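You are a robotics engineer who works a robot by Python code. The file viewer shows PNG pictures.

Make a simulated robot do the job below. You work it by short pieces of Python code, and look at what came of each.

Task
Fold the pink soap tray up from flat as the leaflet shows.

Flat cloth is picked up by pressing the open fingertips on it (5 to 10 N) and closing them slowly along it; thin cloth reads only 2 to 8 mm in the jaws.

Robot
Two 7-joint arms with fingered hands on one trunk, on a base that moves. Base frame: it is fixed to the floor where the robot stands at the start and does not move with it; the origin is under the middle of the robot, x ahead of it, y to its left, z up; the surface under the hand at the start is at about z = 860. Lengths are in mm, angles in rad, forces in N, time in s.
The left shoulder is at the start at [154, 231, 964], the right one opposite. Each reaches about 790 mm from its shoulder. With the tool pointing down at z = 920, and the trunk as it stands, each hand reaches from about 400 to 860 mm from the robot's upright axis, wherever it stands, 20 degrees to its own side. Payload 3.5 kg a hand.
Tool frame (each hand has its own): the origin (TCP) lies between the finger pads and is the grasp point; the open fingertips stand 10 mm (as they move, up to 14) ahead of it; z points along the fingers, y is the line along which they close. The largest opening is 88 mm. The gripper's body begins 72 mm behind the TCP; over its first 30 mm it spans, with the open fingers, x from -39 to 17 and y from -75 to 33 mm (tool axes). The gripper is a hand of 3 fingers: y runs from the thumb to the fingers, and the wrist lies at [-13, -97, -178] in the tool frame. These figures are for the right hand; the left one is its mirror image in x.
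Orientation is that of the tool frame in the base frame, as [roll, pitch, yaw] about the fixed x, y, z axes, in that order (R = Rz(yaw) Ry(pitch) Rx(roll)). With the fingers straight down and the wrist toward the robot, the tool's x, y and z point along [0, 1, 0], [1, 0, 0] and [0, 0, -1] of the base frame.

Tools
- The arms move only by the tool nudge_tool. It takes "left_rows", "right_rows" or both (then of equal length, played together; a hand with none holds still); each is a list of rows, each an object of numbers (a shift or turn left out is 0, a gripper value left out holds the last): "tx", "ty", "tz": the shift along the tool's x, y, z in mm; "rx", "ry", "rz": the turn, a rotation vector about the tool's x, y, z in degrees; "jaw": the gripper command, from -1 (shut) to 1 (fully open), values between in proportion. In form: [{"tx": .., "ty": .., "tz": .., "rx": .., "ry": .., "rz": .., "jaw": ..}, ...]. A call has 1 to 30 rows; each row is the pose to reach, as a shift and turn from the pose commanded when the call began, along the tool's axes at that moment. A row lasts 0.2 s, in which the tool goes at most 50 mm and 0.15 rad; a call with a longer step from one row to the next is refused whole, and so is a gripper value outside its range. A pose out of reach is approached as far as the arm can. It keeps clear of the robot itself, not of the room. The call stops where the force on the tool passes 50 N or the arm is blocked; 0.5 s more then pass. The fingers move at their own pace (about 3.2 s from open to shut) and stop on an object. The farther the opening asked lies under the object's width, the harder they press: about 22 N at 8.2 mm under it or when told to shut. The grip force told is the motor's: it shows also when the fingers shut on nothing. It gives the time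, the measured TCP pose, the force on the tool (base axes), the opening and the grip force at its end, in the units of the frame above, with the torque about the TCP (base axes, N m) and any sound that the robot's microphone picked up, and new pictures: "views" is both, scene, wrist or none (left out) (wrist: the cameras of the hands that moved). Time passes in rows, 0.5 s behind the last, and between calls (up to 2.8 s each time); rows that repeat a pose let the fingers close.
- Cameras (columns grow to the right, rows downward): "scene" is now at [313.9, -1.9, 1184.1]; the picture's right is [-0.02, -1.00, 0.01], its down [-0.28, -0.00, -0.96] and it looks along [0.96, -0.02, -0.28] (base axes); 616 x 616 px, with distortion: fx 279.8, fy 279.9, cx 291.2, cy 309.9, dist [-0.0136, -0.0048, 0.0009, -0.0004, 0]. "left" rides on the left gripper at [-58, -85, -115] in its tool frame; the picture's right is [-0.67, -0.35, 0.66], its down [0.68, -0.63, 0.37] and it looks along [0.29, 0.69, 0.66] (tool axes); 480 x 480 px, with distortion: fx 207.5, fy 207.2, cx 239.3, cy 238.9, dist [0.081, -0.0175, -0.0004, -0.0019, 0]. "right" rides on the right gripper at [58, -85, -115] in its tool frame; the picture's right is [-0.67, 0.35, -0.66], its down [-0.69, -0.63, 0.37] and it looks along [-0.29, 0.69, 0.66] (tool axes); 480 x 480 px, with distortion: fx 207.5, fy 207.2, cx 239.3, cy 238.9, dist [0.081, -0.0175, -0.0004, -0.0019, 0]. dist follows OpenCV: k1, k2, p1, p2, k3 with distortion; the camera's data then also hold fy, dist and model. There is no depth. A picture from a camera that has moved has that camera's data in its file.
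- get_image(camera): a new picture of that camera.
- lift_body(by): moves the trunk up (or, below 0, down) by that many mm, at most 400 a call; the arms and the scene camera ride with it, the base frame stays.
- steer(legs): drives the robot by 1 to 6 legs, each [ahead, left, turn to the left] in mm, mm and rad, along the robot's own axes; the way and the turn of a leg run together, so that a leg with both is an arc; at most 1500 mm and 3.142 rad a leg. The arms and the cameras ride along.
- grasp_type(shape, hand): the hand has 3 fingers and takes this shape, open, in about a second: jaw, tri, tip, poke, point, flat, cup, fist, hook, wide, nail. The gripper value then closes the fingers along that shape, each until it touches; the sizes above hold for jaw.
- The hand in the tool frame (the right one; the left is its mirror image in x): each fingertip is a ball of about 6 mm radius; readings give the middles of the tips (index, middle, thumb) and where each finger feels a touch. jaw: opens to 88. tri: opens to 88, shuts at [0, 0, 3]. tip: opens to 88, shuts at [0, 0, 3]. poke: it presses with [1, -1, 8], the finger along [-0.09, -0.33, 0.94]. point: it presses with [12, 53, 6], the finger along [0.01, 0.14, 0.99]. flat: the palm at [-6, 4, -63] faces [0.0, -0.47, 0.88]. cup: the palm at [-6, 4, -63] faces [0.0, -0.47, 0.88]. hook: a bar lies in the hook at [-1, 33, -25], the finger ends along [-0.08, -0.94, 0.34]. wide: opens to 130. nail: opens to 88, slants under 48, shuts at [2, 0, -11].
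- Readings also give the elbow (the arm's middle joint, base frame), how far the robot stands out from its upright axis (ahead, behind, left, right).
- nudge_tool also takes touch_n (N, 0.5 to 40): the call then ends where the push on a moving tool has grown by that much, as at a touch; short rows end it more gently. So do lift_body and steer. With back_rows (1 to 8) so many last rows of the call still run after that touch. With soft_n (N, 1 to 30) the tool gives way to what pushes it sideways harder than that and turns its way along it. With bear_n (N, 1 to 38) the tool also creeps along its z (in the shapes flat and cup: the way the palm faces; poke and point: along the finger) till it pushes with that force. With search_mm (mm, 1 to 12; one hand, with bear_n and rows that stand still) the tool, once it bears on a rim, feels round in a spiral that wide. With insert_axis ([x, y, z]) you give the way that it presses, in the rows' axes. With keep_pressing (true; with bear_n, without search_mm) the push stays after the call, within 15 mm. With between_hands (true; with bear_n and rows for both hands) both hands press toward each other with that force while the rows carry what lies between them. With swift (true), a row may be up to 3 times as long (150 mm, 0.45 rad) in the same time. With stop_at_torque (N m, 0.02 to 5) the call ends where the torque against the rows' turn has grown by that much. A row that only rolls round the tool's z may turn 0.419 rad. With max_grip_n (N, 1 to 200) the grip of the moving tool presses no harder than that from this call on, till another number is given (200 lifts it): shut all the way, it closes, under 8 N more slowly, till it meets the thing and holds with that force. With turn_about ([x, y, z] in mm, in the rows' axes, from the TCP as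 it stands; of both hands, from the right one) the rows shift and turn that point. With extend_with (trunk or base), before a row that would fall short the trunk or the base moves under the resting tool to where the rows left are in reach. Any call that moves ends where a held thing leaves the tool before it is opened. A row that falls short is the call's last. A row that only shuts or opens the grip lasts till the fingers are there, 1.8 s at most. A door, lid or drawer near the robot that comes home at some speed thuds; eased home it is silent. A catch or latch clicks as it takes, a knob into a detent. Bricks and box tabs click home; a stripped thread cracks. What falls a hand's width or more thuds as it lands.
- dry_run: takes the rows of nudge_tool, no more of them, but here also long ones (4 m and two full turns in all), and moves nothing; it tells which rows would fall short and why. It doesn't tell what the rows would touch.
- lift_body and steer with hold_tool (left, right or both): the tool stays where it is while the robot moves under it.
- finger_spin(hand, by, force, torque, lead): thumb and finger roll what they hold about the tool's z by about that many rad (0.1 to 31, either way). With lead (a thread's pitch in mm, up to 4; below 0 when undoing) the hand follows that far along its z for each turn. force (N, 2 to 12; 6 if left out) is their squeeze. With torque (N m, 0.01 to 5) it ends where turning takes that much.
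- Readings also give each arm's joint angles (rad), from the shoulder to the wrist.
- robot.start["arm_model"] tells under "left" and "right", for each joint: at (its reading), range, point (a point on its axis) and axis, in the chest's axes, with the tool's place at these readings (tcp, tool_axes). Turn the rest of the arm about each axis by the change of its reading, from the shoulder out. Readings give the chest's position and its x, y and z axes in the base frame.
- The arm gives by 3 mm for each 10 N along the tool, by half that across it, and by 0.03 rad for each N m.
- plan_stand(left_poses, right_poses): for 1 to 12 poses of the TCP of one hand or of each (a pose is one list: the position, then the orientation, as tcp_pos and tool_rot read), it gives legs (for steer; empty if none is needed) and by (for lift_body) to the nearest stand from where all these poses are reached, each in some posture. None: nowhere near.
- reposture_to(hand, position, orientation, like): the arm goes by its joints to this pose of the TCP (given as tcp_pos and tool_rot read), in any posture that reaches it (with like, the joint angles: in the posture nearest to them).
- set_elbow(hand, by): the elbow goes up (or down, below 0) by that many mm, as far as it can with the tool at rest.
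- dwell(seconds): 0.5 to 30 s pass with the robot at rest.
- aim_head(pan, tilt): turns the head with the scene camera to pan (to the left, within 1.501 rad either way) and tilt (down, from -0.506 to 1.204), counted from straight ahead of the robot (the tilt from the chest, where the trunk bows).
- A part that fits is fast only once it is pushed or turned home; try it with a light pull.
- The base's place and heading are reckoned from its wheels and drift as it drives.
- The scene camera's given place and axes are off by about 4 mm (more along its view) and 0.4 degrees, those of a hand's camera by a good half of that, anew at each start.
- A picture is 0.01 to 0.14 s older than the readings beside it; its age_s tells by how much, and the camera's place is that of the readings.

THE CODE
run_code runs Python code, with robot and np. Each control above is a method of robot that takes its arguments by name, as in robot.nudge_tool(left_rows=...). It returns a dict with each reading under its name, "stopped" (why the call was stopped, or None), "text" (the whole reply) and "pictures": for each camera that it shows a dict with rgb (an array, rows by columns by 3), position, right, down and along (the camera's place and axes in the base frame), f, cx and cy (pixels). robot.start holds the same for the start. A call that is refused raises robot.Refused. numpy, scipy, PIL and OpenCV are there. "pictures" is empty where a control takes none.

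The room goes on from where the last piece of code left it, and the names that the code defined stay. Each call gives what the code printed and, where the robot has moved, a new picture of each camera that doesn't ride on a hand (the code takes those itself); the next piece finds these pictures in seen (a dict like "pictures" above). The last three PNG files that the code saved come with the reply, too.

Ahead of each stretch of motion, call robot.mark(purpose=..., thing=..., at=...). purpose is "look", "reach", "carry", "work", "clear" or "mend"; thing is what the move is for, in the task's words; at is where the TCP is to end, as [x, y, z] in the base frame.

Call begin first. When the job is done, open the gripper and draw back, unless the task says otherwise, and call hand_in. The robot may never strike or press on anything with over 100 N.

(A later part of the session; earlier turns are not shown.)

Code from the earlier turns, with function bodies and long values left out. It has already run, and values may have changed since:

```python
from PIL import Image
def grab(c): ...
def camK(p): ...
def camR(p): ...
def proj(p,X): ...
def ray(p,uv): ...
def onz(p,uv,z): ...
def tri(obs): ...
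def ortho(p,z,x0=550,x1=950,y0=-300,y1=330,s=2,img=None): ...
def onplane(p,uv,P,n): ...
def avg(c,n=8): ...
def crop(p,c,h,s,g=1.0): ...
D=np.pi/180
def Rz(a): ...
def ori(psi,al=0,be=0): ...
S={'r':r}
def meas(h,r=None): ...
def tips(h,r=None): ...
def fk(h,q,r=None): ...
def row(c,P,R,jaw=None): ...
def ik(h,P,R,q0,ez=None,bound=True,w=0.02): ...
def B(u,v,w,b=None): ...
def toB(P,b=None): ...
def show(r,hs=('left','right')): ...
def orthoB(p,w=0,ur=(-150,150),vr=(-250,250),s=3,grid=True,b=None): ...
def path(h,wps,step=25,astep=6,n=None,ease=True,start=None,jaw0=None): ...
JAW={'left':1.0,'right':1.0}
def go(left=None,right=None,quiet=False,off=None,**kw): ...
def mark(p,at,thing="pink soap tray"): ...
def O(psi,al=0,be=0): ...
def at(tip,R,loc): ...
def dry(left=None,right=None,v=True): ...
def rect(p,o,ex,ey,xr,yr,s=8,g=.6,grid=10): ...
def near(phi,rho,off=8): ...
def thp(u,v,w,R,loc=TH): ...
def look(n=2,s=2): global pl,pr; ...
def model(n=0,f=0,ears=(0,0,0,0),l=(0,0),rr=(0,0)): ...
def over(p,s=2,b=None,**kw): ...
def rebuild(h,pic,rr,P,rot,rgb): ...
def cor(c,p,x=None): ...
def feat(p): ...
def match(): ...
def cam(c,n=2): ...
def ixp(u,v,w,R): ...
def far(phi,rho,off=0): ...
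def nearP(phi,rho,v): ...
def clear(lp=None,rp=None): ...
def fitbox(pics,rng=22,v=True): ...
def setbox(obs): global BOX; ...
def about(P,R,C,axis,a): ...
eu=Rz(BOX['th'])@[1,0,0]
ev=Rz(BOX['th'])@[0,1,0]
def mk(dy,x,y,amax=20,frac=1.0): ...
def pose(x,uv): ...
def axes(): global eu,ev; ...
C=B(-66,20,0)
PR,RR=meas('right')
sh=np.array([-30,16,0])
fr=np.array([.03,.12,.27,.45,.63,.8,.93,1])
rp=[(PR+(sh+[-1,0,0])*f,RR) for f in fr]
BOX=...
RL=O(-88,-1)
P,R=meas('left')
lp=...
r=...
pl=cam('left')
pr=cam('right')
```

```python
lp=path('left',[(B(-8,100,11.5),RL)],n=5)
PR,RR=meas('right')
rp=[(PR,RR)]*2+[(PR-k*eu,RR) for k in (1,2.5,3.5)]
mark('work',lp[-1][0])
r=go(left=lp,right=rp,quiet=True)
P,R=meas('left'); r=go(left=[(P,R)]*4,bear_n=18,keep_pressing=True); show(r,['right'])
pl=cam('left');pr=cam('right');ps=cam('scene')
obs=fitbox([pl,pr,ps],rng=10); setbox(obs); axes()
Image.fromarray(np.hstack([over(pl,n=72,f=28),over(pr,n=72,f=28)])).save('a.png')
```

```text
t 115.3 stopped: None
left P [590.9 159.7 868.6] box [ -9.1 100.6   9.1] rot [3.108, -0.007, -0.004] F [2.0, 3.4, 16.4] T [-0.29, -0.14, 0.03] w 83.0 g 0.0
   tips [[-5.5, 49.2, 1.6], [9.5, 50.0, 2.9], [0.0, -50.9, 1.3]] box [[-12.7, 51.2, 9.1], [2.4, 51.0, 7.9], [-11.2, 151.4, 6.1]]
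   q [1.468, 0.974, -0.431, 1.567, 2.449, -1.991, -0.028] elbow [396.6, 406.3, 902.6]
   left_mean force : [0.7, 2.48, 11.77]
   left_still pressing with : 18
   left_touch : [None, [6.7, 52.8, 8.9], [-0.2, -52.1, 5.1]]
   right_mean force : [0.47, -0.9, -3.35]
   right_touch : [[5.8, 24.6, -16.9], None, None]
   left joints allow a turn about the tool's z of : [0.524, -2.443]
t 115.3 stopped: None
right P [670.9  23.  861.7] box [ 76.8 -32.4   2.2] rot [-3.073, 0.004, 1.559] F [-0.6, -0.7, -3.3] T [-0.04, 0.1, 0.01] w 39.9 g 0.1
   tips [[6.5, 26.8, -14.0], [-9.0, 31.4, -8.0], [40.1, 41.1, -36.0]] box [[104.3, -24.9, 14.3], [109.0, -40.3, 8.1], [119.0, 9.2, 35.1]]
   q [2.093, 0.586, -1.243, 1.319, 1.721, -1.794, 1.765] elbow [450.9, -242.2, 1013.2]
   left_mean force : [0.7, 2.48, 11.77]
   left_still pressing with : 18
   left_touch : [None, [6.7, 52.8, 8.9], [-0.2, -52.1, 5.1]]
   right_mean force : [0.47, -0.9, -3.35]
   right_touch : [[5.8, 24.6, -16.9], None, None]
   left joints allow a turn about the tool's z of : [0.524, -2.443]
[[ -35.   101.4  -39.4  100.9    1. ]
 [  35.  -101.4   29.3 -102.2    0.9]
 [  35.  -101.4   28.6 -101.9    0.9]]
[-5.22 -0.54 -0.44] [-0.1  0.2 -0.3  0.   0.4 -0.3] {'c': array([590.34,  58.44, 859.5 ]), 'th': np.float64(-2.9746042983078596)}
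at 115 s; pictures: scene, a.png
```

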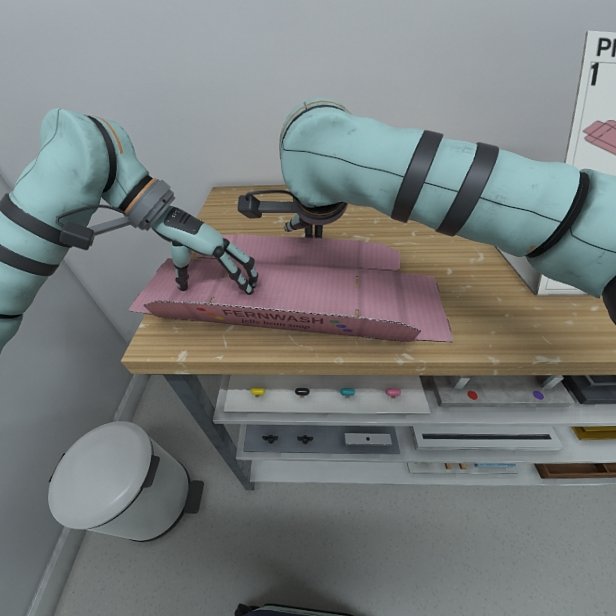

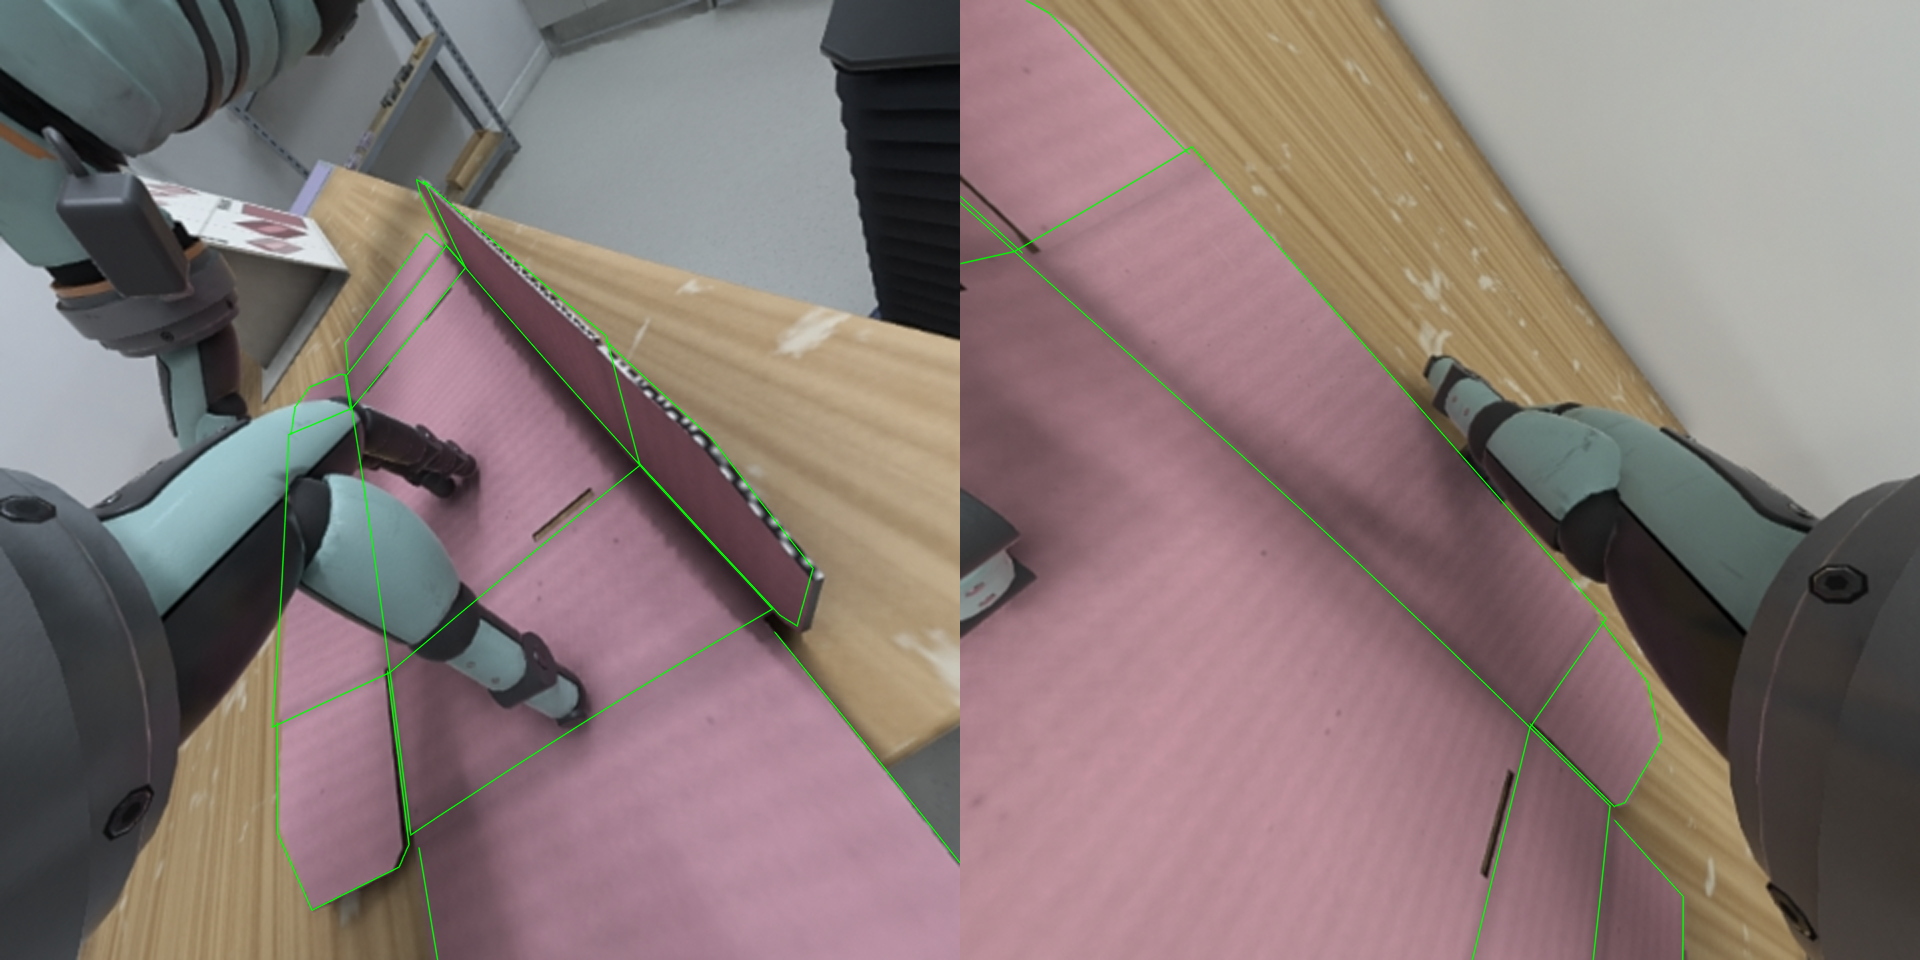

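```python
HI=np.array([6.2,27.2,-13.8])
w=[]
for phi,rho,off,al in ((38,45,6.5,4),(55,44,6.5,4),(75,44,6.5,4),(95,44,6.5,3),(115,44,6.5,2),(133,45,7.5,1),(151,45,9.5,0)):
    u,z=far(phi,rho,off); w.append(thp(u,-24,z,O(2,al),HI))
rp=path('right',w,step=8)
print(len(rp),clear(rp=rp))
if dry(right=rp):
    mark('work',w[-1][0])
    r=go(right=rp,off={'right':[0,0,1]})
    print(r['left_force'],r['left_torque'],r['left_fingertips'])
    pl=cam('left',1);pr=cam('right',1)
    Image.fromarray(np.hstack([over(pl,n=74,f=148),over(pr,n=74,f=148)])).save('a.png')
```

```text
15 [31. 34. 38. 42. 47. 51. 54. 57. 60. 62. 64. 65. 66. 63. 61.]
every row is in reach
right fingertips at the last pose, as now bent (base frame): [[621.0, 35.0, 891.0], [624.0, 20.0, 885.0], [635.0, 70.0, 913.0]]
t 118.8 stopped: None
right P [593.5  28.5 881.1] box [  4.7 -29.7  21.6] rot [3.135, -0.004, 1.547] F [6.5, -0.5, 7.3] T [0.04, -0.21, 0.0] w 39.8 g 0.0
   tips [[6.8, 27.8, -14.4], [-8.8, 33.9, -8.7], [40.1, 41.1, -36.0]] box [[32.2, -22.2, 36.2], [38.8, -37.6, 30.5], [44.4, 11.4, 58.0]]
   q [2.182, 0.689, -1.307, 1.702, 1.801, -1.904, 2.129] elbow [444.7, -267.9, 1043.8]
   left_still pressing with : 18
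   left_touch : [None, [6.7, 53.5, 9.4], [-2.7, -54.9, 6.9]]
   right_touch : [[9.2, 23.7, -8.4], [-5.6, 31.0, -2.7], None]
   right joints allow a turn about the tool's z of : [1.222, -2.443]
[-0.4, 2.0, 17.3] [-0.08, -0.03, -0.17] [[-5.5, 49.2, 1.6], [9.5, 50.0, 2.9], [0.3, -49.4, -0.1]]
at 119 s; pictures: scene, a.png
```

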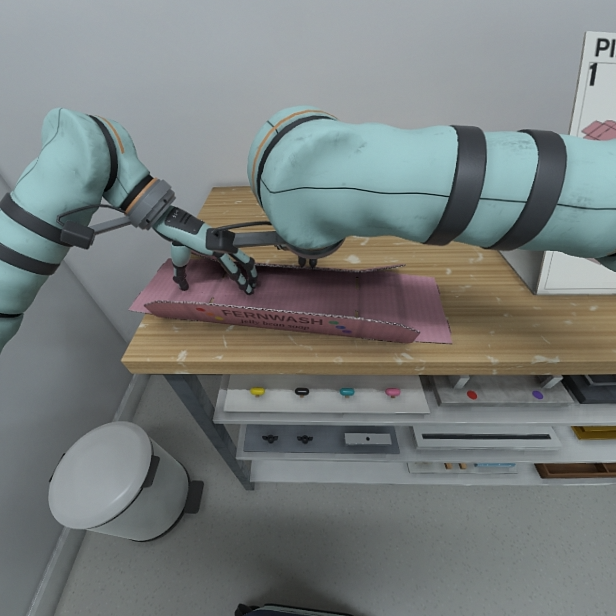

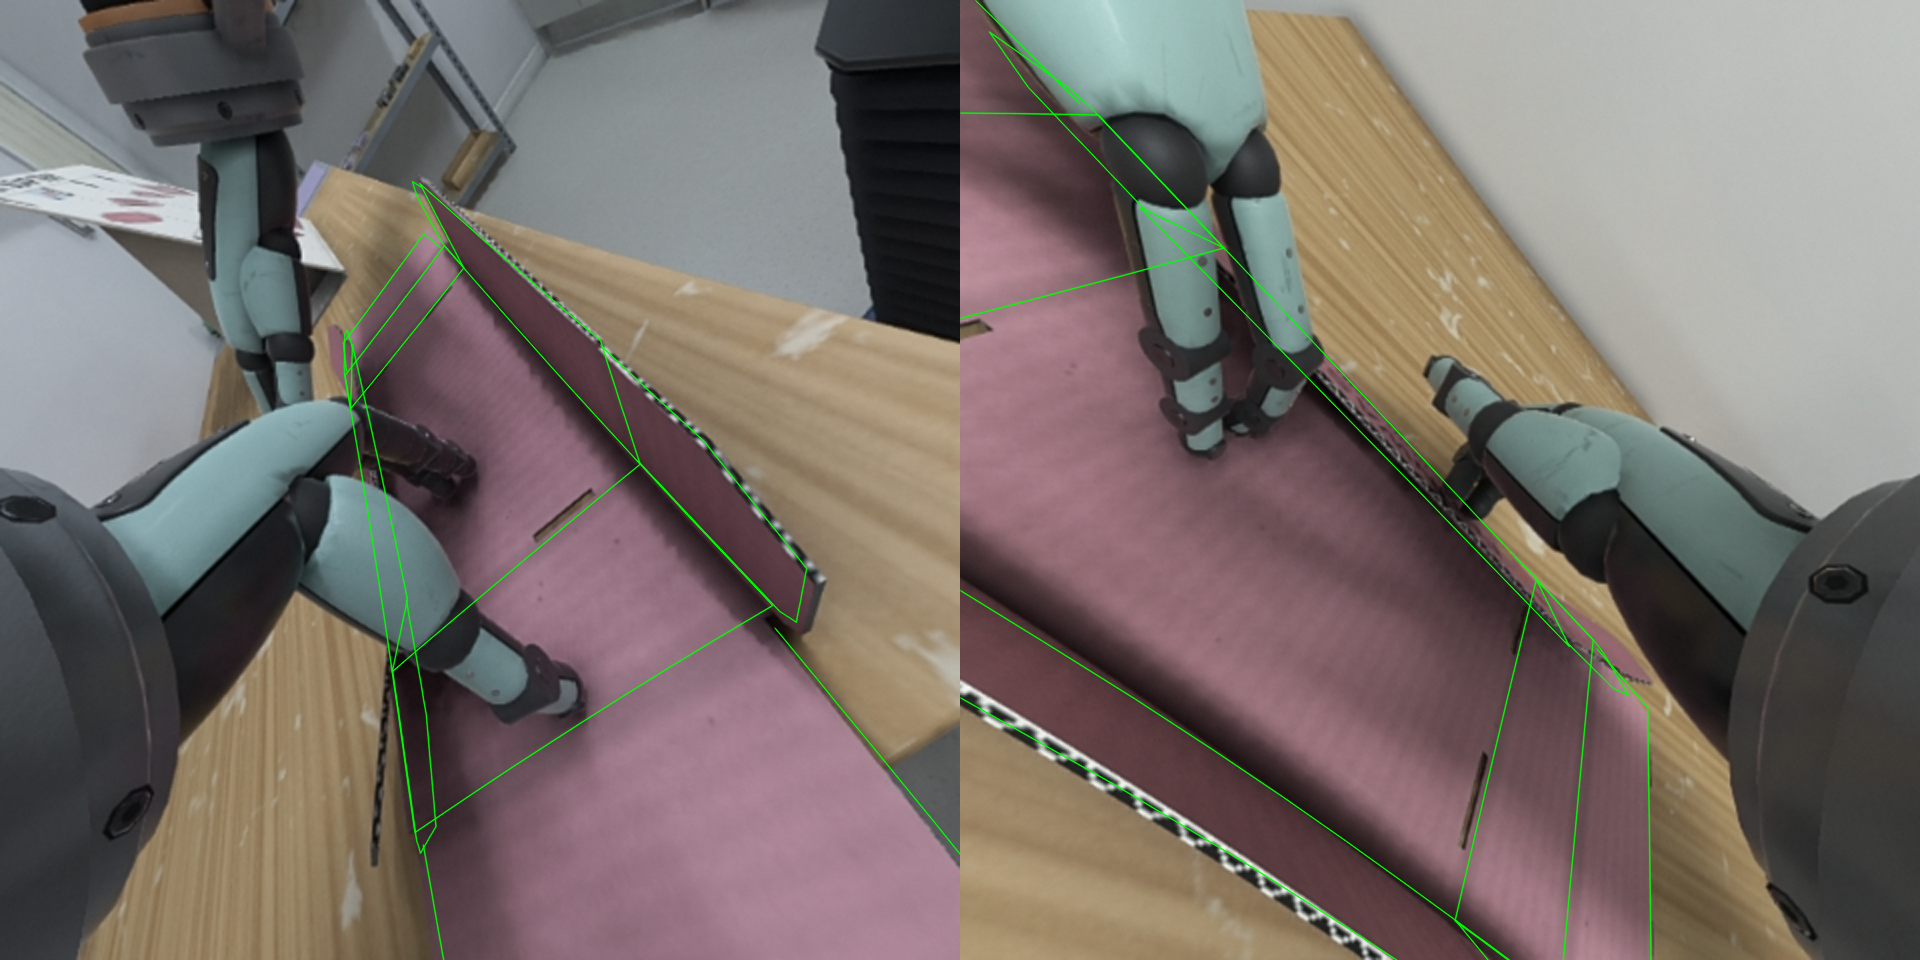

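```python
w=[]
for phi,rho,off,al in ((133,45,8,1),(112,45,7,2),(90,47,7,3),(72,54,8,5)):
    u,z=far(phi,rho,off); w.append(thp(u,-24,z,O(2,al),HI))
w.append((B(62,-55,68),O(18,10)))
w.append((B(66,-170,80),O(55,18)))
rp=path('right',w,step=13)
print(len(rp),clear(rp=rp))
if dry(right=rp):
    mark('clear',w[-1][0])
    r=go(right=rp,off={'right':[-1,0,-2]},quiet=True)
    r=robot.grasp_type(shape='jaw',hand='right'); S['r']=r; JAW['right']=1.0; show(r,['right'])
    pl=cam('left');pr=cam('right');ps=cam('scene')
    obs=fitbox([pl,pr,ps],rng=10); setbox(obs); axes()
    Image.fromarray(np.hstack([over(pl,n=74,f=74),over(pr,n=74,f=74)])).save('a.png')
```

```text
21 [ 65.  64.  63.  61.  58.  57.  65.  84. 102. 114. 121. 125. 130. 136. 143. 151. 159. 167. 174. 180. 185.]
every row is in reach
right fingertips at the last pose, as now bent (base frame): [[661.0, -85.0, 939.0], [675.0, -93.0, 933.0], [647.0, -49.0, 955.0]]
t 127.4 stopped: None
right P [ 650.2 -113.5  937.4] box [  68.7 -168.6   77.9] rot [-2.822, -0.001, 2.48] F [-0.5, -0.2, 0.4] T [-0.03, 0.0, -0.01] w 80.5 g 0.0
   tips [[5.0, 46.5, 3.3], [-8.4, 46.5, 2.7], [4.7, -45.5, 3.2]] box [[89.3, -130.4, 60.2], [100.4, -137.9, 60.7], [39.6, -202.2, 89.2]]
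   q [2.016, 0.838, -0.92, 1.197, 2.295, -2.086, 0.637] elbow [440.6, -321.7, 1016.5]
   left_still pressing with : 18
   left_touch : [None, [7.0, 52.1, 8.5], [-2.8, -54.4, 6.2]]
[[ -35.   101.4  -35.4  101.9    1. ]
 [ -35.  -101.4  -40.4 -102.9    1. ]
 [  35.  -101.4   29.6 -104.9    1. ]
 [  35.   101.4   36.    97.9    0.9]
 [ -35.  -101.4  -37.7 -100.6    0.7]
 [  35.  -101.4   29.  -102.6    0.9]]
[-2.23 -1.42 -1.55] [ 0.9 -1.   0.4  1.1  0.4  1.2 -0.5  1.1 -2.3 -1.3  1.1 -1.1] {'c': array([588.04,  57.14, 859.5 ]), 'th': np.float64(-4.522248705062328)}
at 128 s; pictures: scene, a.png
```

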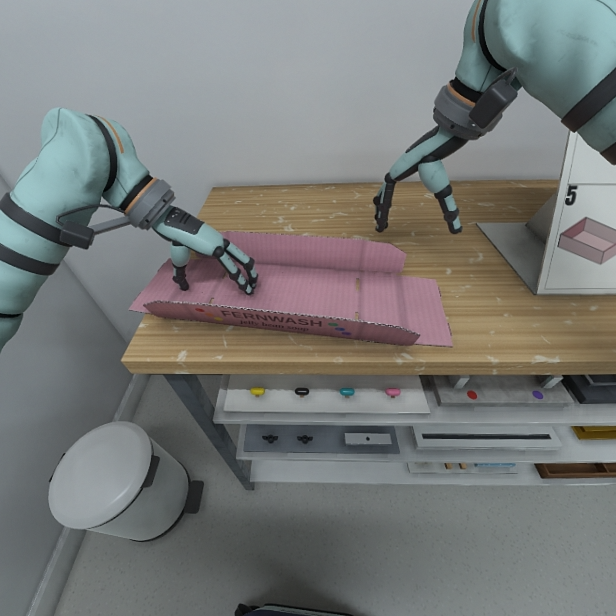

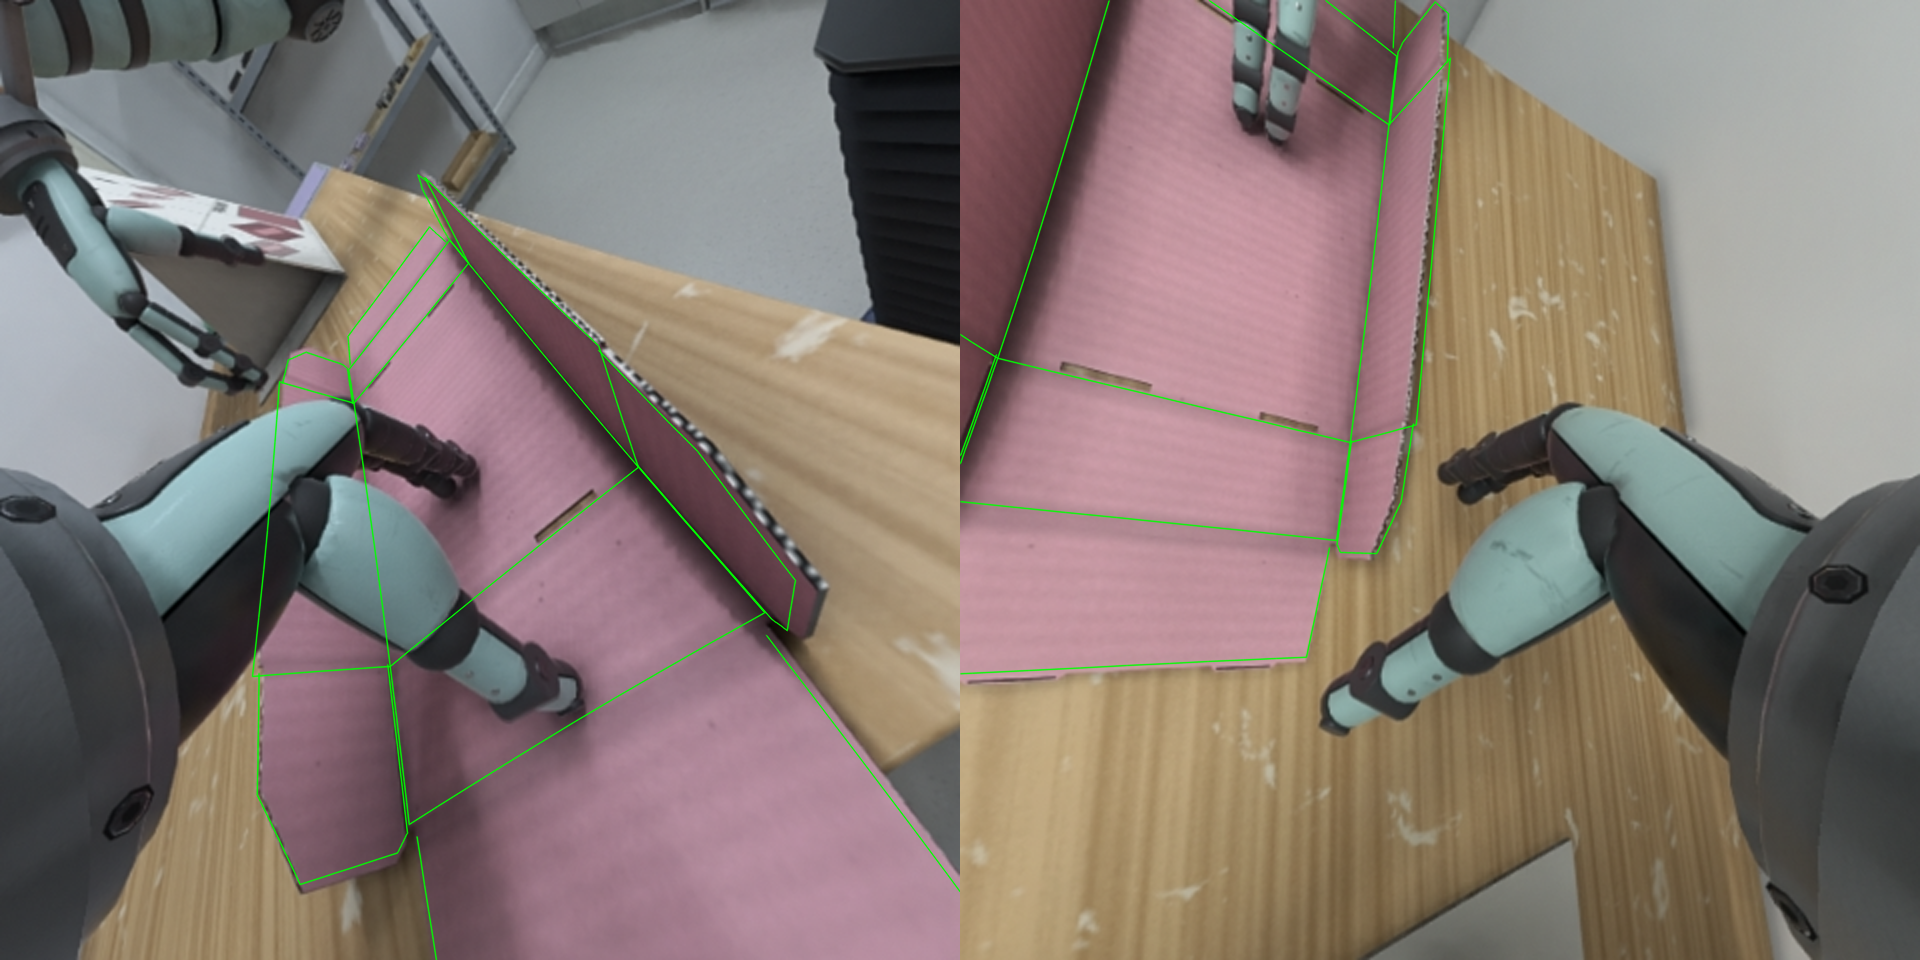

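```python
FI={'right':np.array([[5,49.3,2.5],[-9,50,3]]),'left':np.array([[-5.4,49,2.5],[9.3,50,3]])}
def earpt(h,su,sv,e,rho,R,hh=24,extra=0,a0=75,flex=8):
    a=(a0+flex*np.cos(e*D)*min(1,max(e,0)/20))*D
    d=np.array([su*np.cos(a),0,np.sin(a)]); nin=np.array([-su*np.sin(a),0,np.cos(a)]); V_=np.array([0,sv,0])
    g=V_*np.cos(e*D)+nin*np.sin(e*D); m=V_*np.sin(e*D)-nin*np.cos(e*D)
    half=abs((Rz(BOX['th']).T@R@(FI[h][0]-FI[h][1]))@m)/2
    c=np.array([su*66.5,sv*104,1])+rho*g+hh*d+(6.5+half+extra)*m
    return thp(*c,R,FI[h].mean(0))
w=[earpt('right',1,-1,0,42,O(55,18),hh=50,extra=7),earpt('right',1,-1,0,42,O(55,18),hh=27,extra=6)]
for e,rho,psi in ((20,39,57),(45,38,62),(70,38,68),(95,39,75),(118,42,82),(138,45,88)):
    w.append(earpt('right',1,-1,e,rho,O(psi,18)))
rp=path('right',w,step=10)
print(len(rp),clear(rp=rp)); print([toB(x[0]+x[1]@[0,-50,1]).round() for x in w])
if dry(right=rp):
    mark('work',w[-1][0])
    r=go(right=rp)
    pl=cam('left',1);pr=cam('right',1)
    Image.fromarray(np.hstack([over(pl,n=73,f=70,ears=(0,0,0,138)),over(pr,n=73,f=70,ears=(0,0,0,138))])).save('a.png')
```

```text
19 [186. 190. 193. 194. 191. 189. 187. 183. 180. 175. 169. 159. 150. 139. 131. 124. 118. 114. 111.]
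[array([  42., -222.,   77.]), array([  35., -222.,   55.]), array([  16., -223.,   57.]), array([   7., -222.,   60.]), array([   3., -214.,   64.]), array([   9., -199.,   67.]), array([  20., -185.,   69.]), array([  34., -172.,   70.])]
every row is in reach
right fingertips at the last pose, as now bent (base frame): [[613.0, -24.0, 896.0], [627.0, -24.0, 896.0], [607.0, -118.0, 929.0]]
t 134.6 stopped: None
right P [612.6 -68.8 915. ] box [  34.4 -123.6   55.5] rot [-2.833, -0.003, 3.031] F [-0.5, -0.5, -0.6] T [0.0, 0.02, 0.0] w 82.3 g 0.2
   tips [[5.6, 50.2, 2.0], [-8.8, 50.9, 2.8], [0.3, -51.0, 0.5]] box [[30.3, -76.2, 38.4], [44.7, -76.3, 37.3], [32.6, -172.3, 70.5]]
   q [1.953, 0.757, -0.857, 1.288, 2.416, -2.133, 0.288] elbow [446.5, -305.2, 994.2]
   left_still pressing with : 18
   left_touch : [None, [7.1, 53.4, 10.2], [-4.0, -52.7, 6.0]]
   right joints allow a turn about the tool's z of : [2.618, -0.524]
at 135 s; pictures: scene, a.png
```

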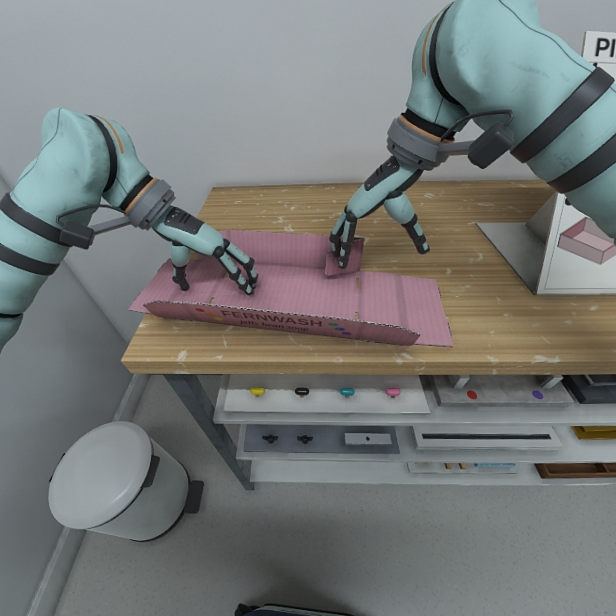

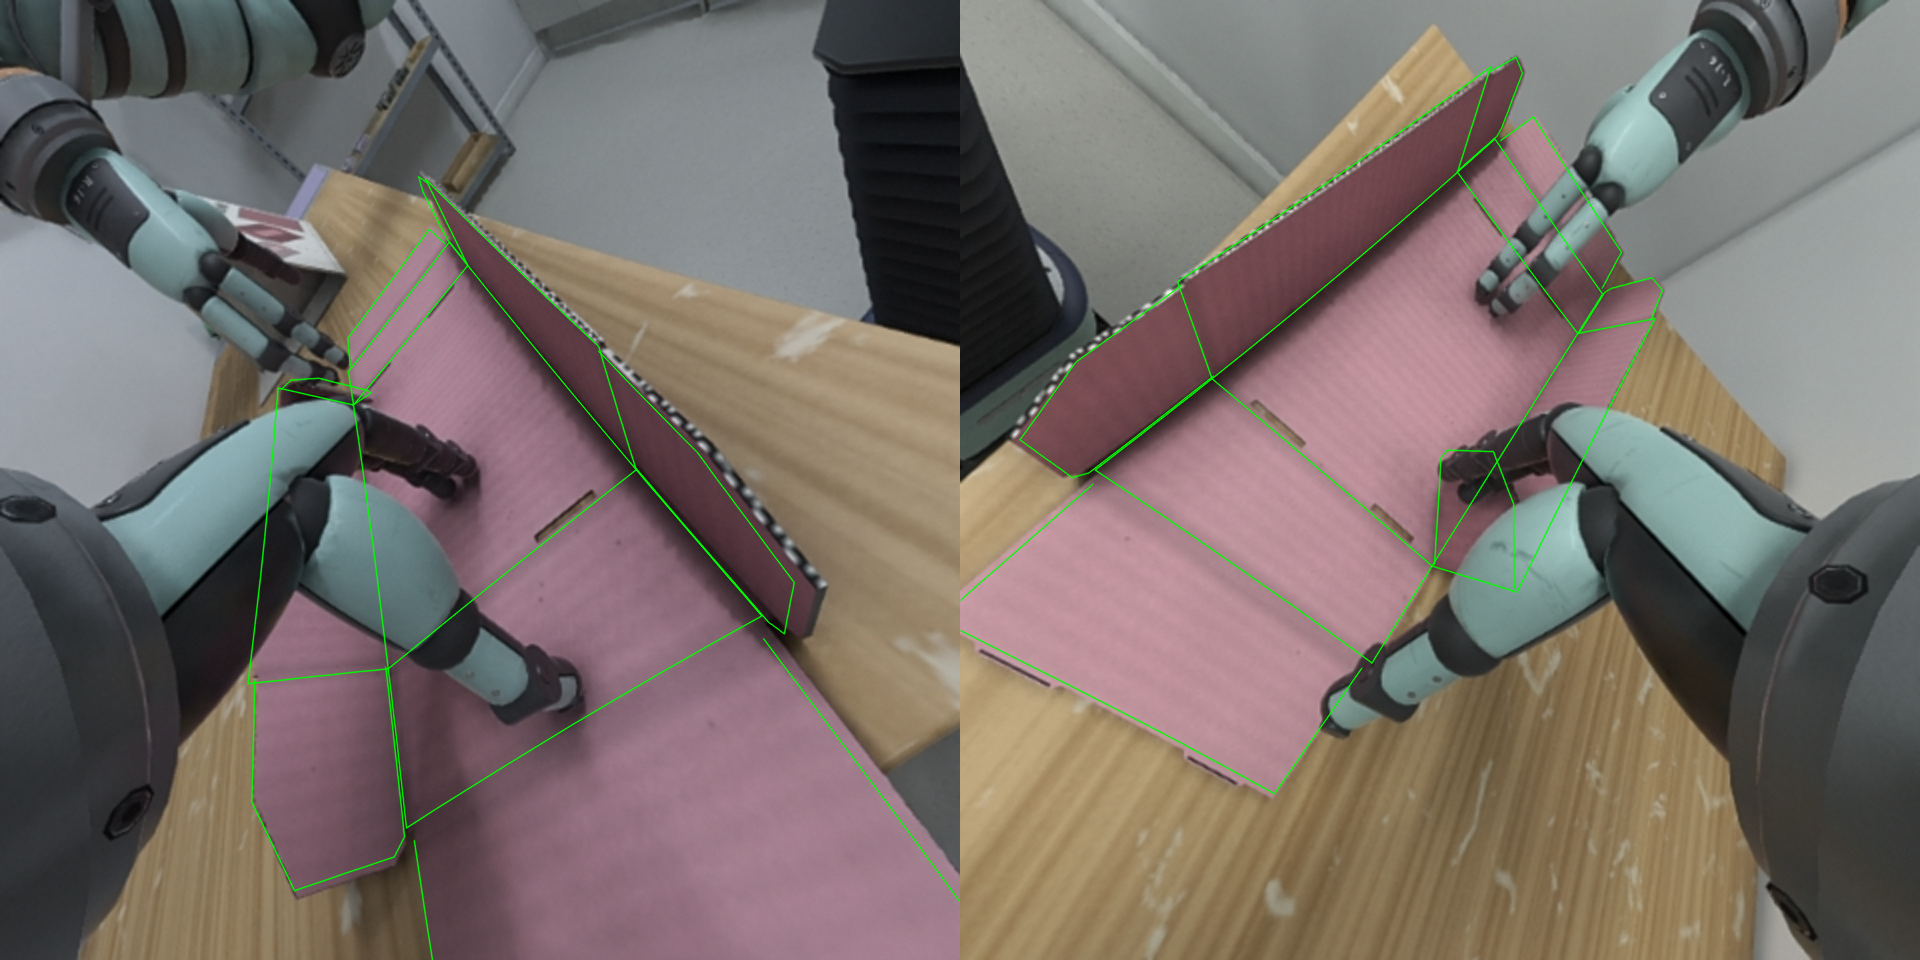

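```python
w=[earpt('right',1,-1,e,rho,O(psi,18)) for e,rho,psi in ((148,45,88),(158,45,88))]
mark('work',w[-1][0])
r=go(right=path('right',w,n=4))
ps1=cam('scene',1)
w=[earpt('right',1,-1,e,rho,O(psi,18)) for e,rho,psi in ((135,45,88),(105,45,88),(75,48,88),(55,58,88))]
w+=[thp(-10,-156,50,O(88,18),FI['right'].mean(0)),thp(-55,-154,66,O(88,18),FI['right'].mean(0))]
rp=path('right',w,step=15)
mark('reach',earpt('right',-1,-1,0,42,O(88,18),hh=27,extra=6)[0])
if dry(right=rp): r=go(right=rp)
pl=cam('left',1);pr=cam('right',1)
Image.fromarray(np.hstack([over(pl,n=73,f=75,ears=(0,0,0,85)),over(pr,n=73,f=75,ears=(0,0,0,85))])).save('a.png')
Image.fromarray(crop(ps1,(360,270),80,5)).save('b.png')
```

```text
t 136.0 stopped: None
right P [624.9 -60.7 910.4] box [  46.  -114.6   50.9] rot [-2.824, -0.002, 3.032] F [-0.3, -0.9, 0.4] T [-0.03, -0.02, -0.01] w 82.2 g 0.1
   tips [[5.6, 50.2, 2.0], [-8.8, 50.9, 2.8], [0.3, -51.0, 0.5]] box [[41.9, -67.4, 33.3], [56.3, -67.4, 32.3], [44.3, -163.1, 66.4]]
   q [1.969, 0.705, -0.864, 1.206, 2.384, -2.135, 0.253] elbow [450.6, -288.8, 992.5]
   left_still pressing with : 18
   left_touch : [None, [7.2, 52.1, 8.8], [-4.2, -53.1, 6.5]]
   right joints allow a turn about the tool's z of : [2.618, -0.524]
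every row is in reach
right fingertips at the last pose, as now bent (base frame): [[514.0, -90.0, 926.0], [528.0, -92.0, 925.0], [507.0, -185.0, 958.0]]
t 139.7 stopped: None
right P [ 512.3 -137.8  942. ] box [ -60.1 -200.3   82.5] rot [-2.825, 0.005, 3.022] F [-0.9, -0.1, 0.6] T [-0.02, 0.0, -0.02] w 82.3 g 0.1
   tips [[5.6, 50.2, 2.0], [-8.8, 50.9, 2.8], [0.3, -51.0, 0.5]] box [[-63.7, -153.0, 64.9], [-49.3, -153.2, 64.0], [-62.5, -248.9, 97.9]]
   q [1.922, 1.126, -0.819, 1.799, 2.639, -2.096, 0.49] elbow [401.3, -403.6, 1014.7]
   left_still pressing with : 18
   left_touch : [None, [7.1, 51.4, 9.5], [-4.5, -53.3, 6.2]]
   right joints allow a turn about the tool's z of : [2.443, -0.349]
at 140 s; pictures: scene, a.png, b.png
```

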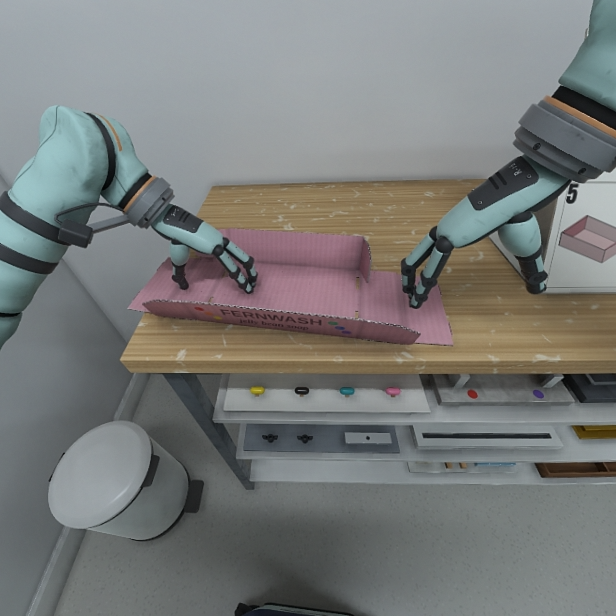

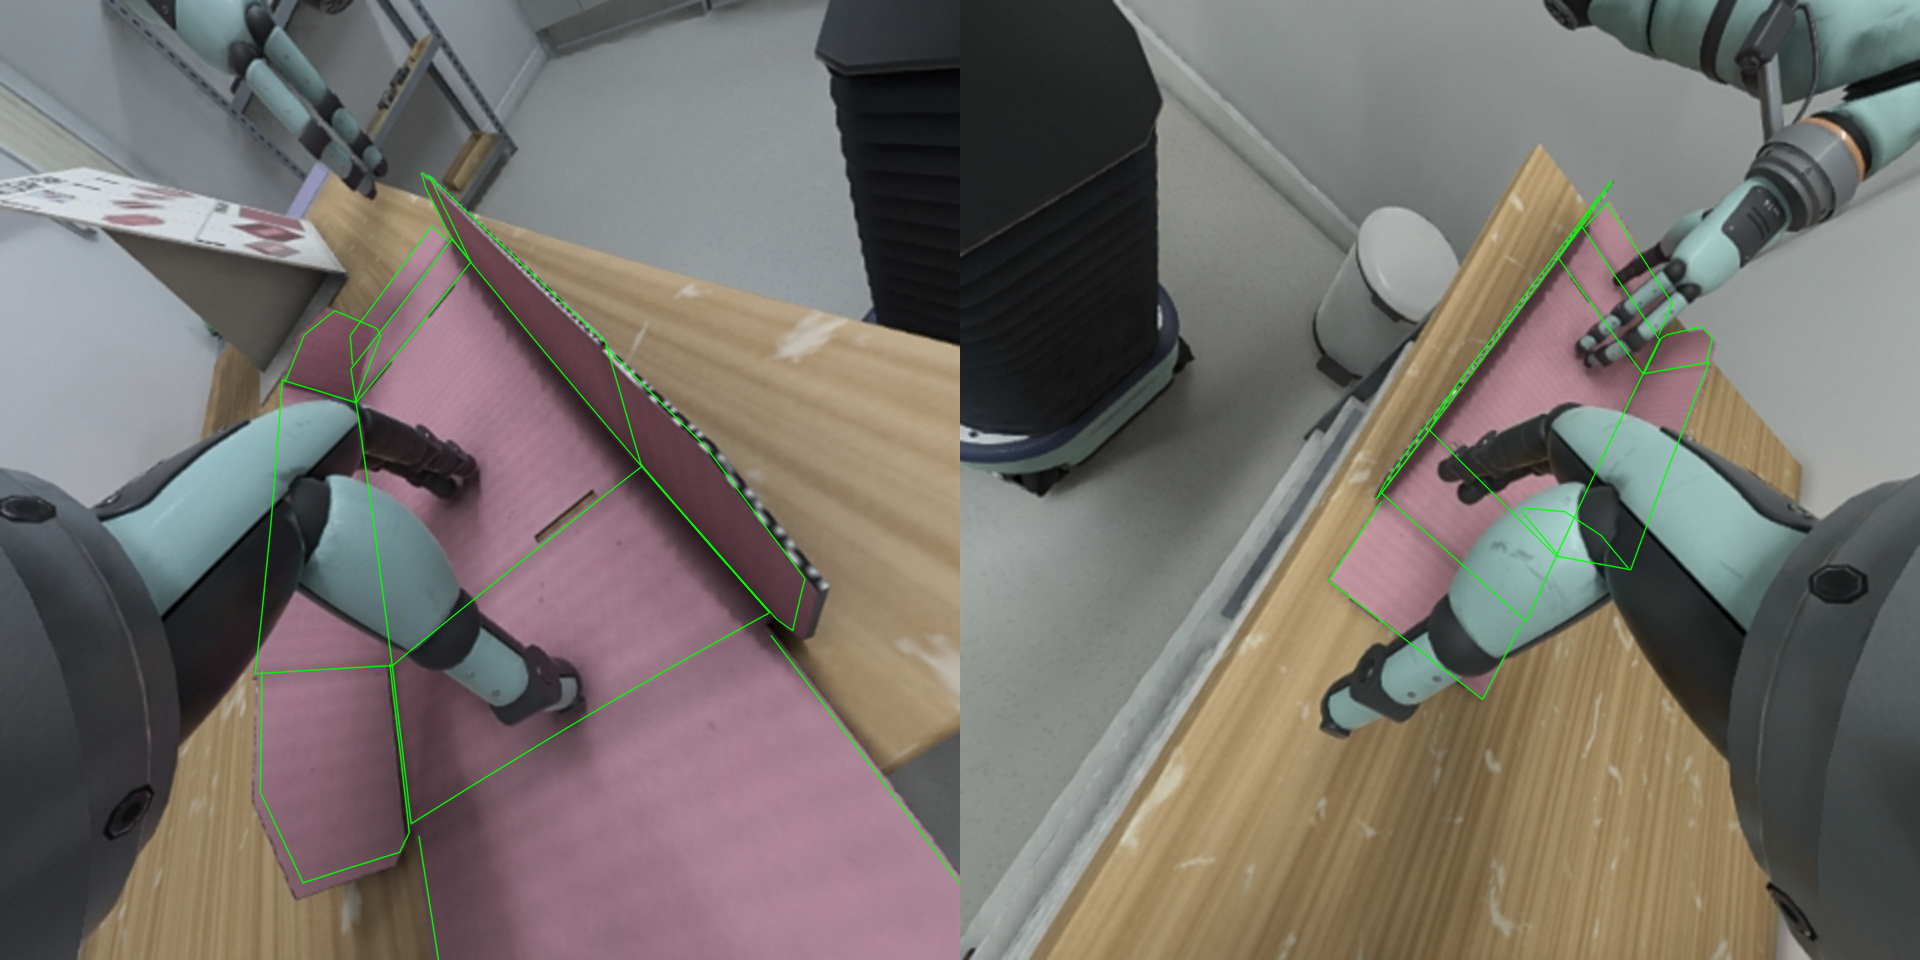

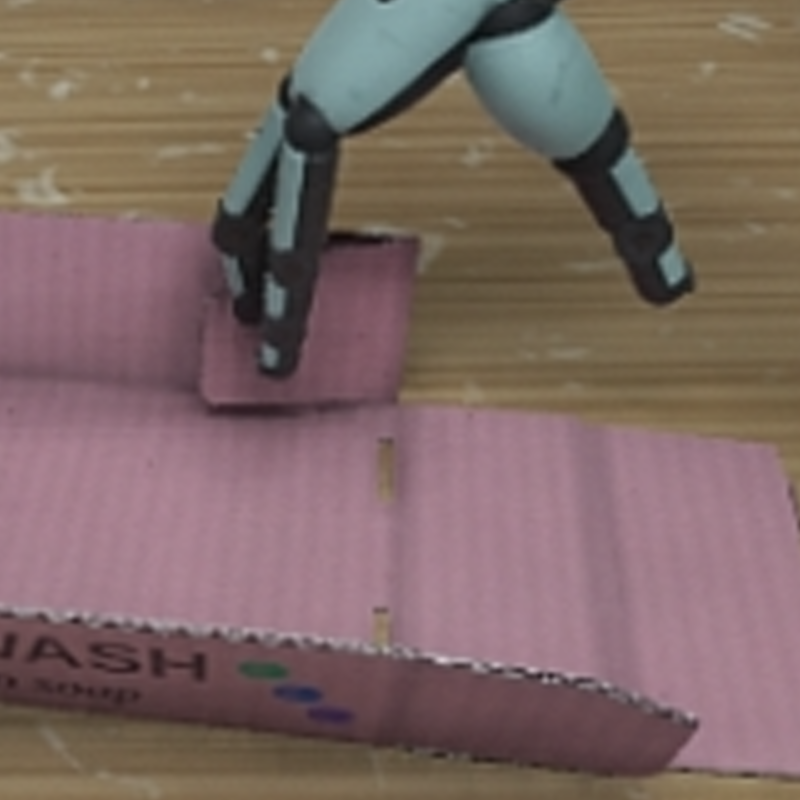

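```python
FM={h:FI[h].mean(0) for h in FI}
def earin(h,su,sv,psis,a0):
    w=[earpt(h,su,sv,0,44,O(psis[0],18),hh=58,extra=1,a0=a0),earpt(h,su,sv,0,42,O(psis[0],18),hh=29,extra=7,a0=a0)]
    E=((20,39),(45,38),(70,38),(95,39),(118,42),(140,45),(161,45))
    for (e,rho),psi in zip(E,np.linspace(psis[0],psis[1],len(E))): w.append(earpt(h,su,sv,e,rho,O(psi,18),a0=a0))
    return w
w=[thp(-80,-152,66,O(88,18),FM['right'])]+earin('right',-1,-1,(88,88),73)
rp=path('right',w,step=11)
print(len(rp),clear(rp=rp).min())
if dry(right=rp):
    mark('work',w[-1][0])
    r=go(right=rp)
    ps1=cam('scene',1)
    w=[earpt('right',-1,-1,e,rho,O(88,18),hh=hh,a0=73) for e,rho,hh in ((135,46,24),(105,48,26),(80,52,30))]
    w+=[thp(-15,-116,66,O(88,14),FM['right']),thp(-4,-85,62,O(88,8),FM['right']),(B(0,-101,30),O(88,0)),(B(0,-101,15),O(88,-1))]
    rp=path('right',w,step=13)
    print(len(rp),clear(rp=rp).min())
    if not r['stopped'] and dry(right=rp):
        mark('reach',B(0,-101,10)); r=go(right=rp)
pl=cam('left',1);pr=cam('right',1)
Image.fromarray(np.hstack([over(pl,n=73,f=75,ears=(0,85,0,85)),over(pr,n=73,f=75,ears=(0,85,0,85))])).save('a.png')
Image.fromarray(crop(ps1,(360,290),80,5)).save('b.png')
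```

```text
24 101.0
every row is in reach
right fingertips at the last pose, as now bent (base frame): [[524.0, -1.0, 896.0], [538.0, -3.0, 895.0], [519.0, -97.0, 928.0]]
t 147.3 stopped: None
right P [521.7 -48.4 912.7] box [ -57.8 -110.4   53.2] rot [-2.831, 0.0, 3.029] F [-0.7, 0.0, 0.9] T [0.03, -0.03, 0.05] w 82.5 g 0.1
   tips [[5.6, 50.2, 2.0], [-9.3, 49.2, 4.4], [0.3, -51.0, 0.5]] box [[-61.8, -63.1, 36.0], [-47.0, -65.3, 34.0], [-59.7, -159.1, 68.3]]
   q [1.948, 0.867, -0.888, 1.712, 2.447, -2.007, 0.545] elbow [438.4, -335.7, 1001.1]
   left_still pressing with : 18
   left_touch : [None, [7.0, 51.8, 10.7], [-4.7, -50.7, 7.4]]
   right_touch : [None, [-14.7, 50.1, 5.4], None]
   right joints allow a turn about the tool's z of : [2.443, -0.524]
19 81.0
every row is in reach
right fingertips at the last pose, as now bent (base frame): [[583.0, 6.0, 873.0], [597.0, 4.0, 871.0], [577.0, -95.0, 873.0]]
t 151.8 stopped: None
right P [581.  -41.7 874.7] box [  0.8 -99.1  15.2] rot [3.123, -0.002, 3.024] F [-0.2, -0.3, 1.0] T [-0.02, -0.03, 0.02] w 82.5 g 0.0
   tips [[5.6, 50.2, 2.0], [-9.9, 49.3, 3.5], [0.3, -51.0, 0.5]] box [[-2.9, -48.7, 14.1], [12.6, -50.2, 12.6], [-1.5, -150.0, 13.8]]
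   q [1.637, 0.808, -0.625, 1.627, 2.192, -1.773, 0.211] elbow [431.2, -346.7, 913.9]
   left_still pressing with : 18
   left_touch : [None, [6.1, 53.4, 8.9], [-1.9, -51.2, 5.9]]
   right joints allow a turn about the tool's z of : [2.793, -0.873]
at 152 s; pictures: scene, a.png, b.png
```

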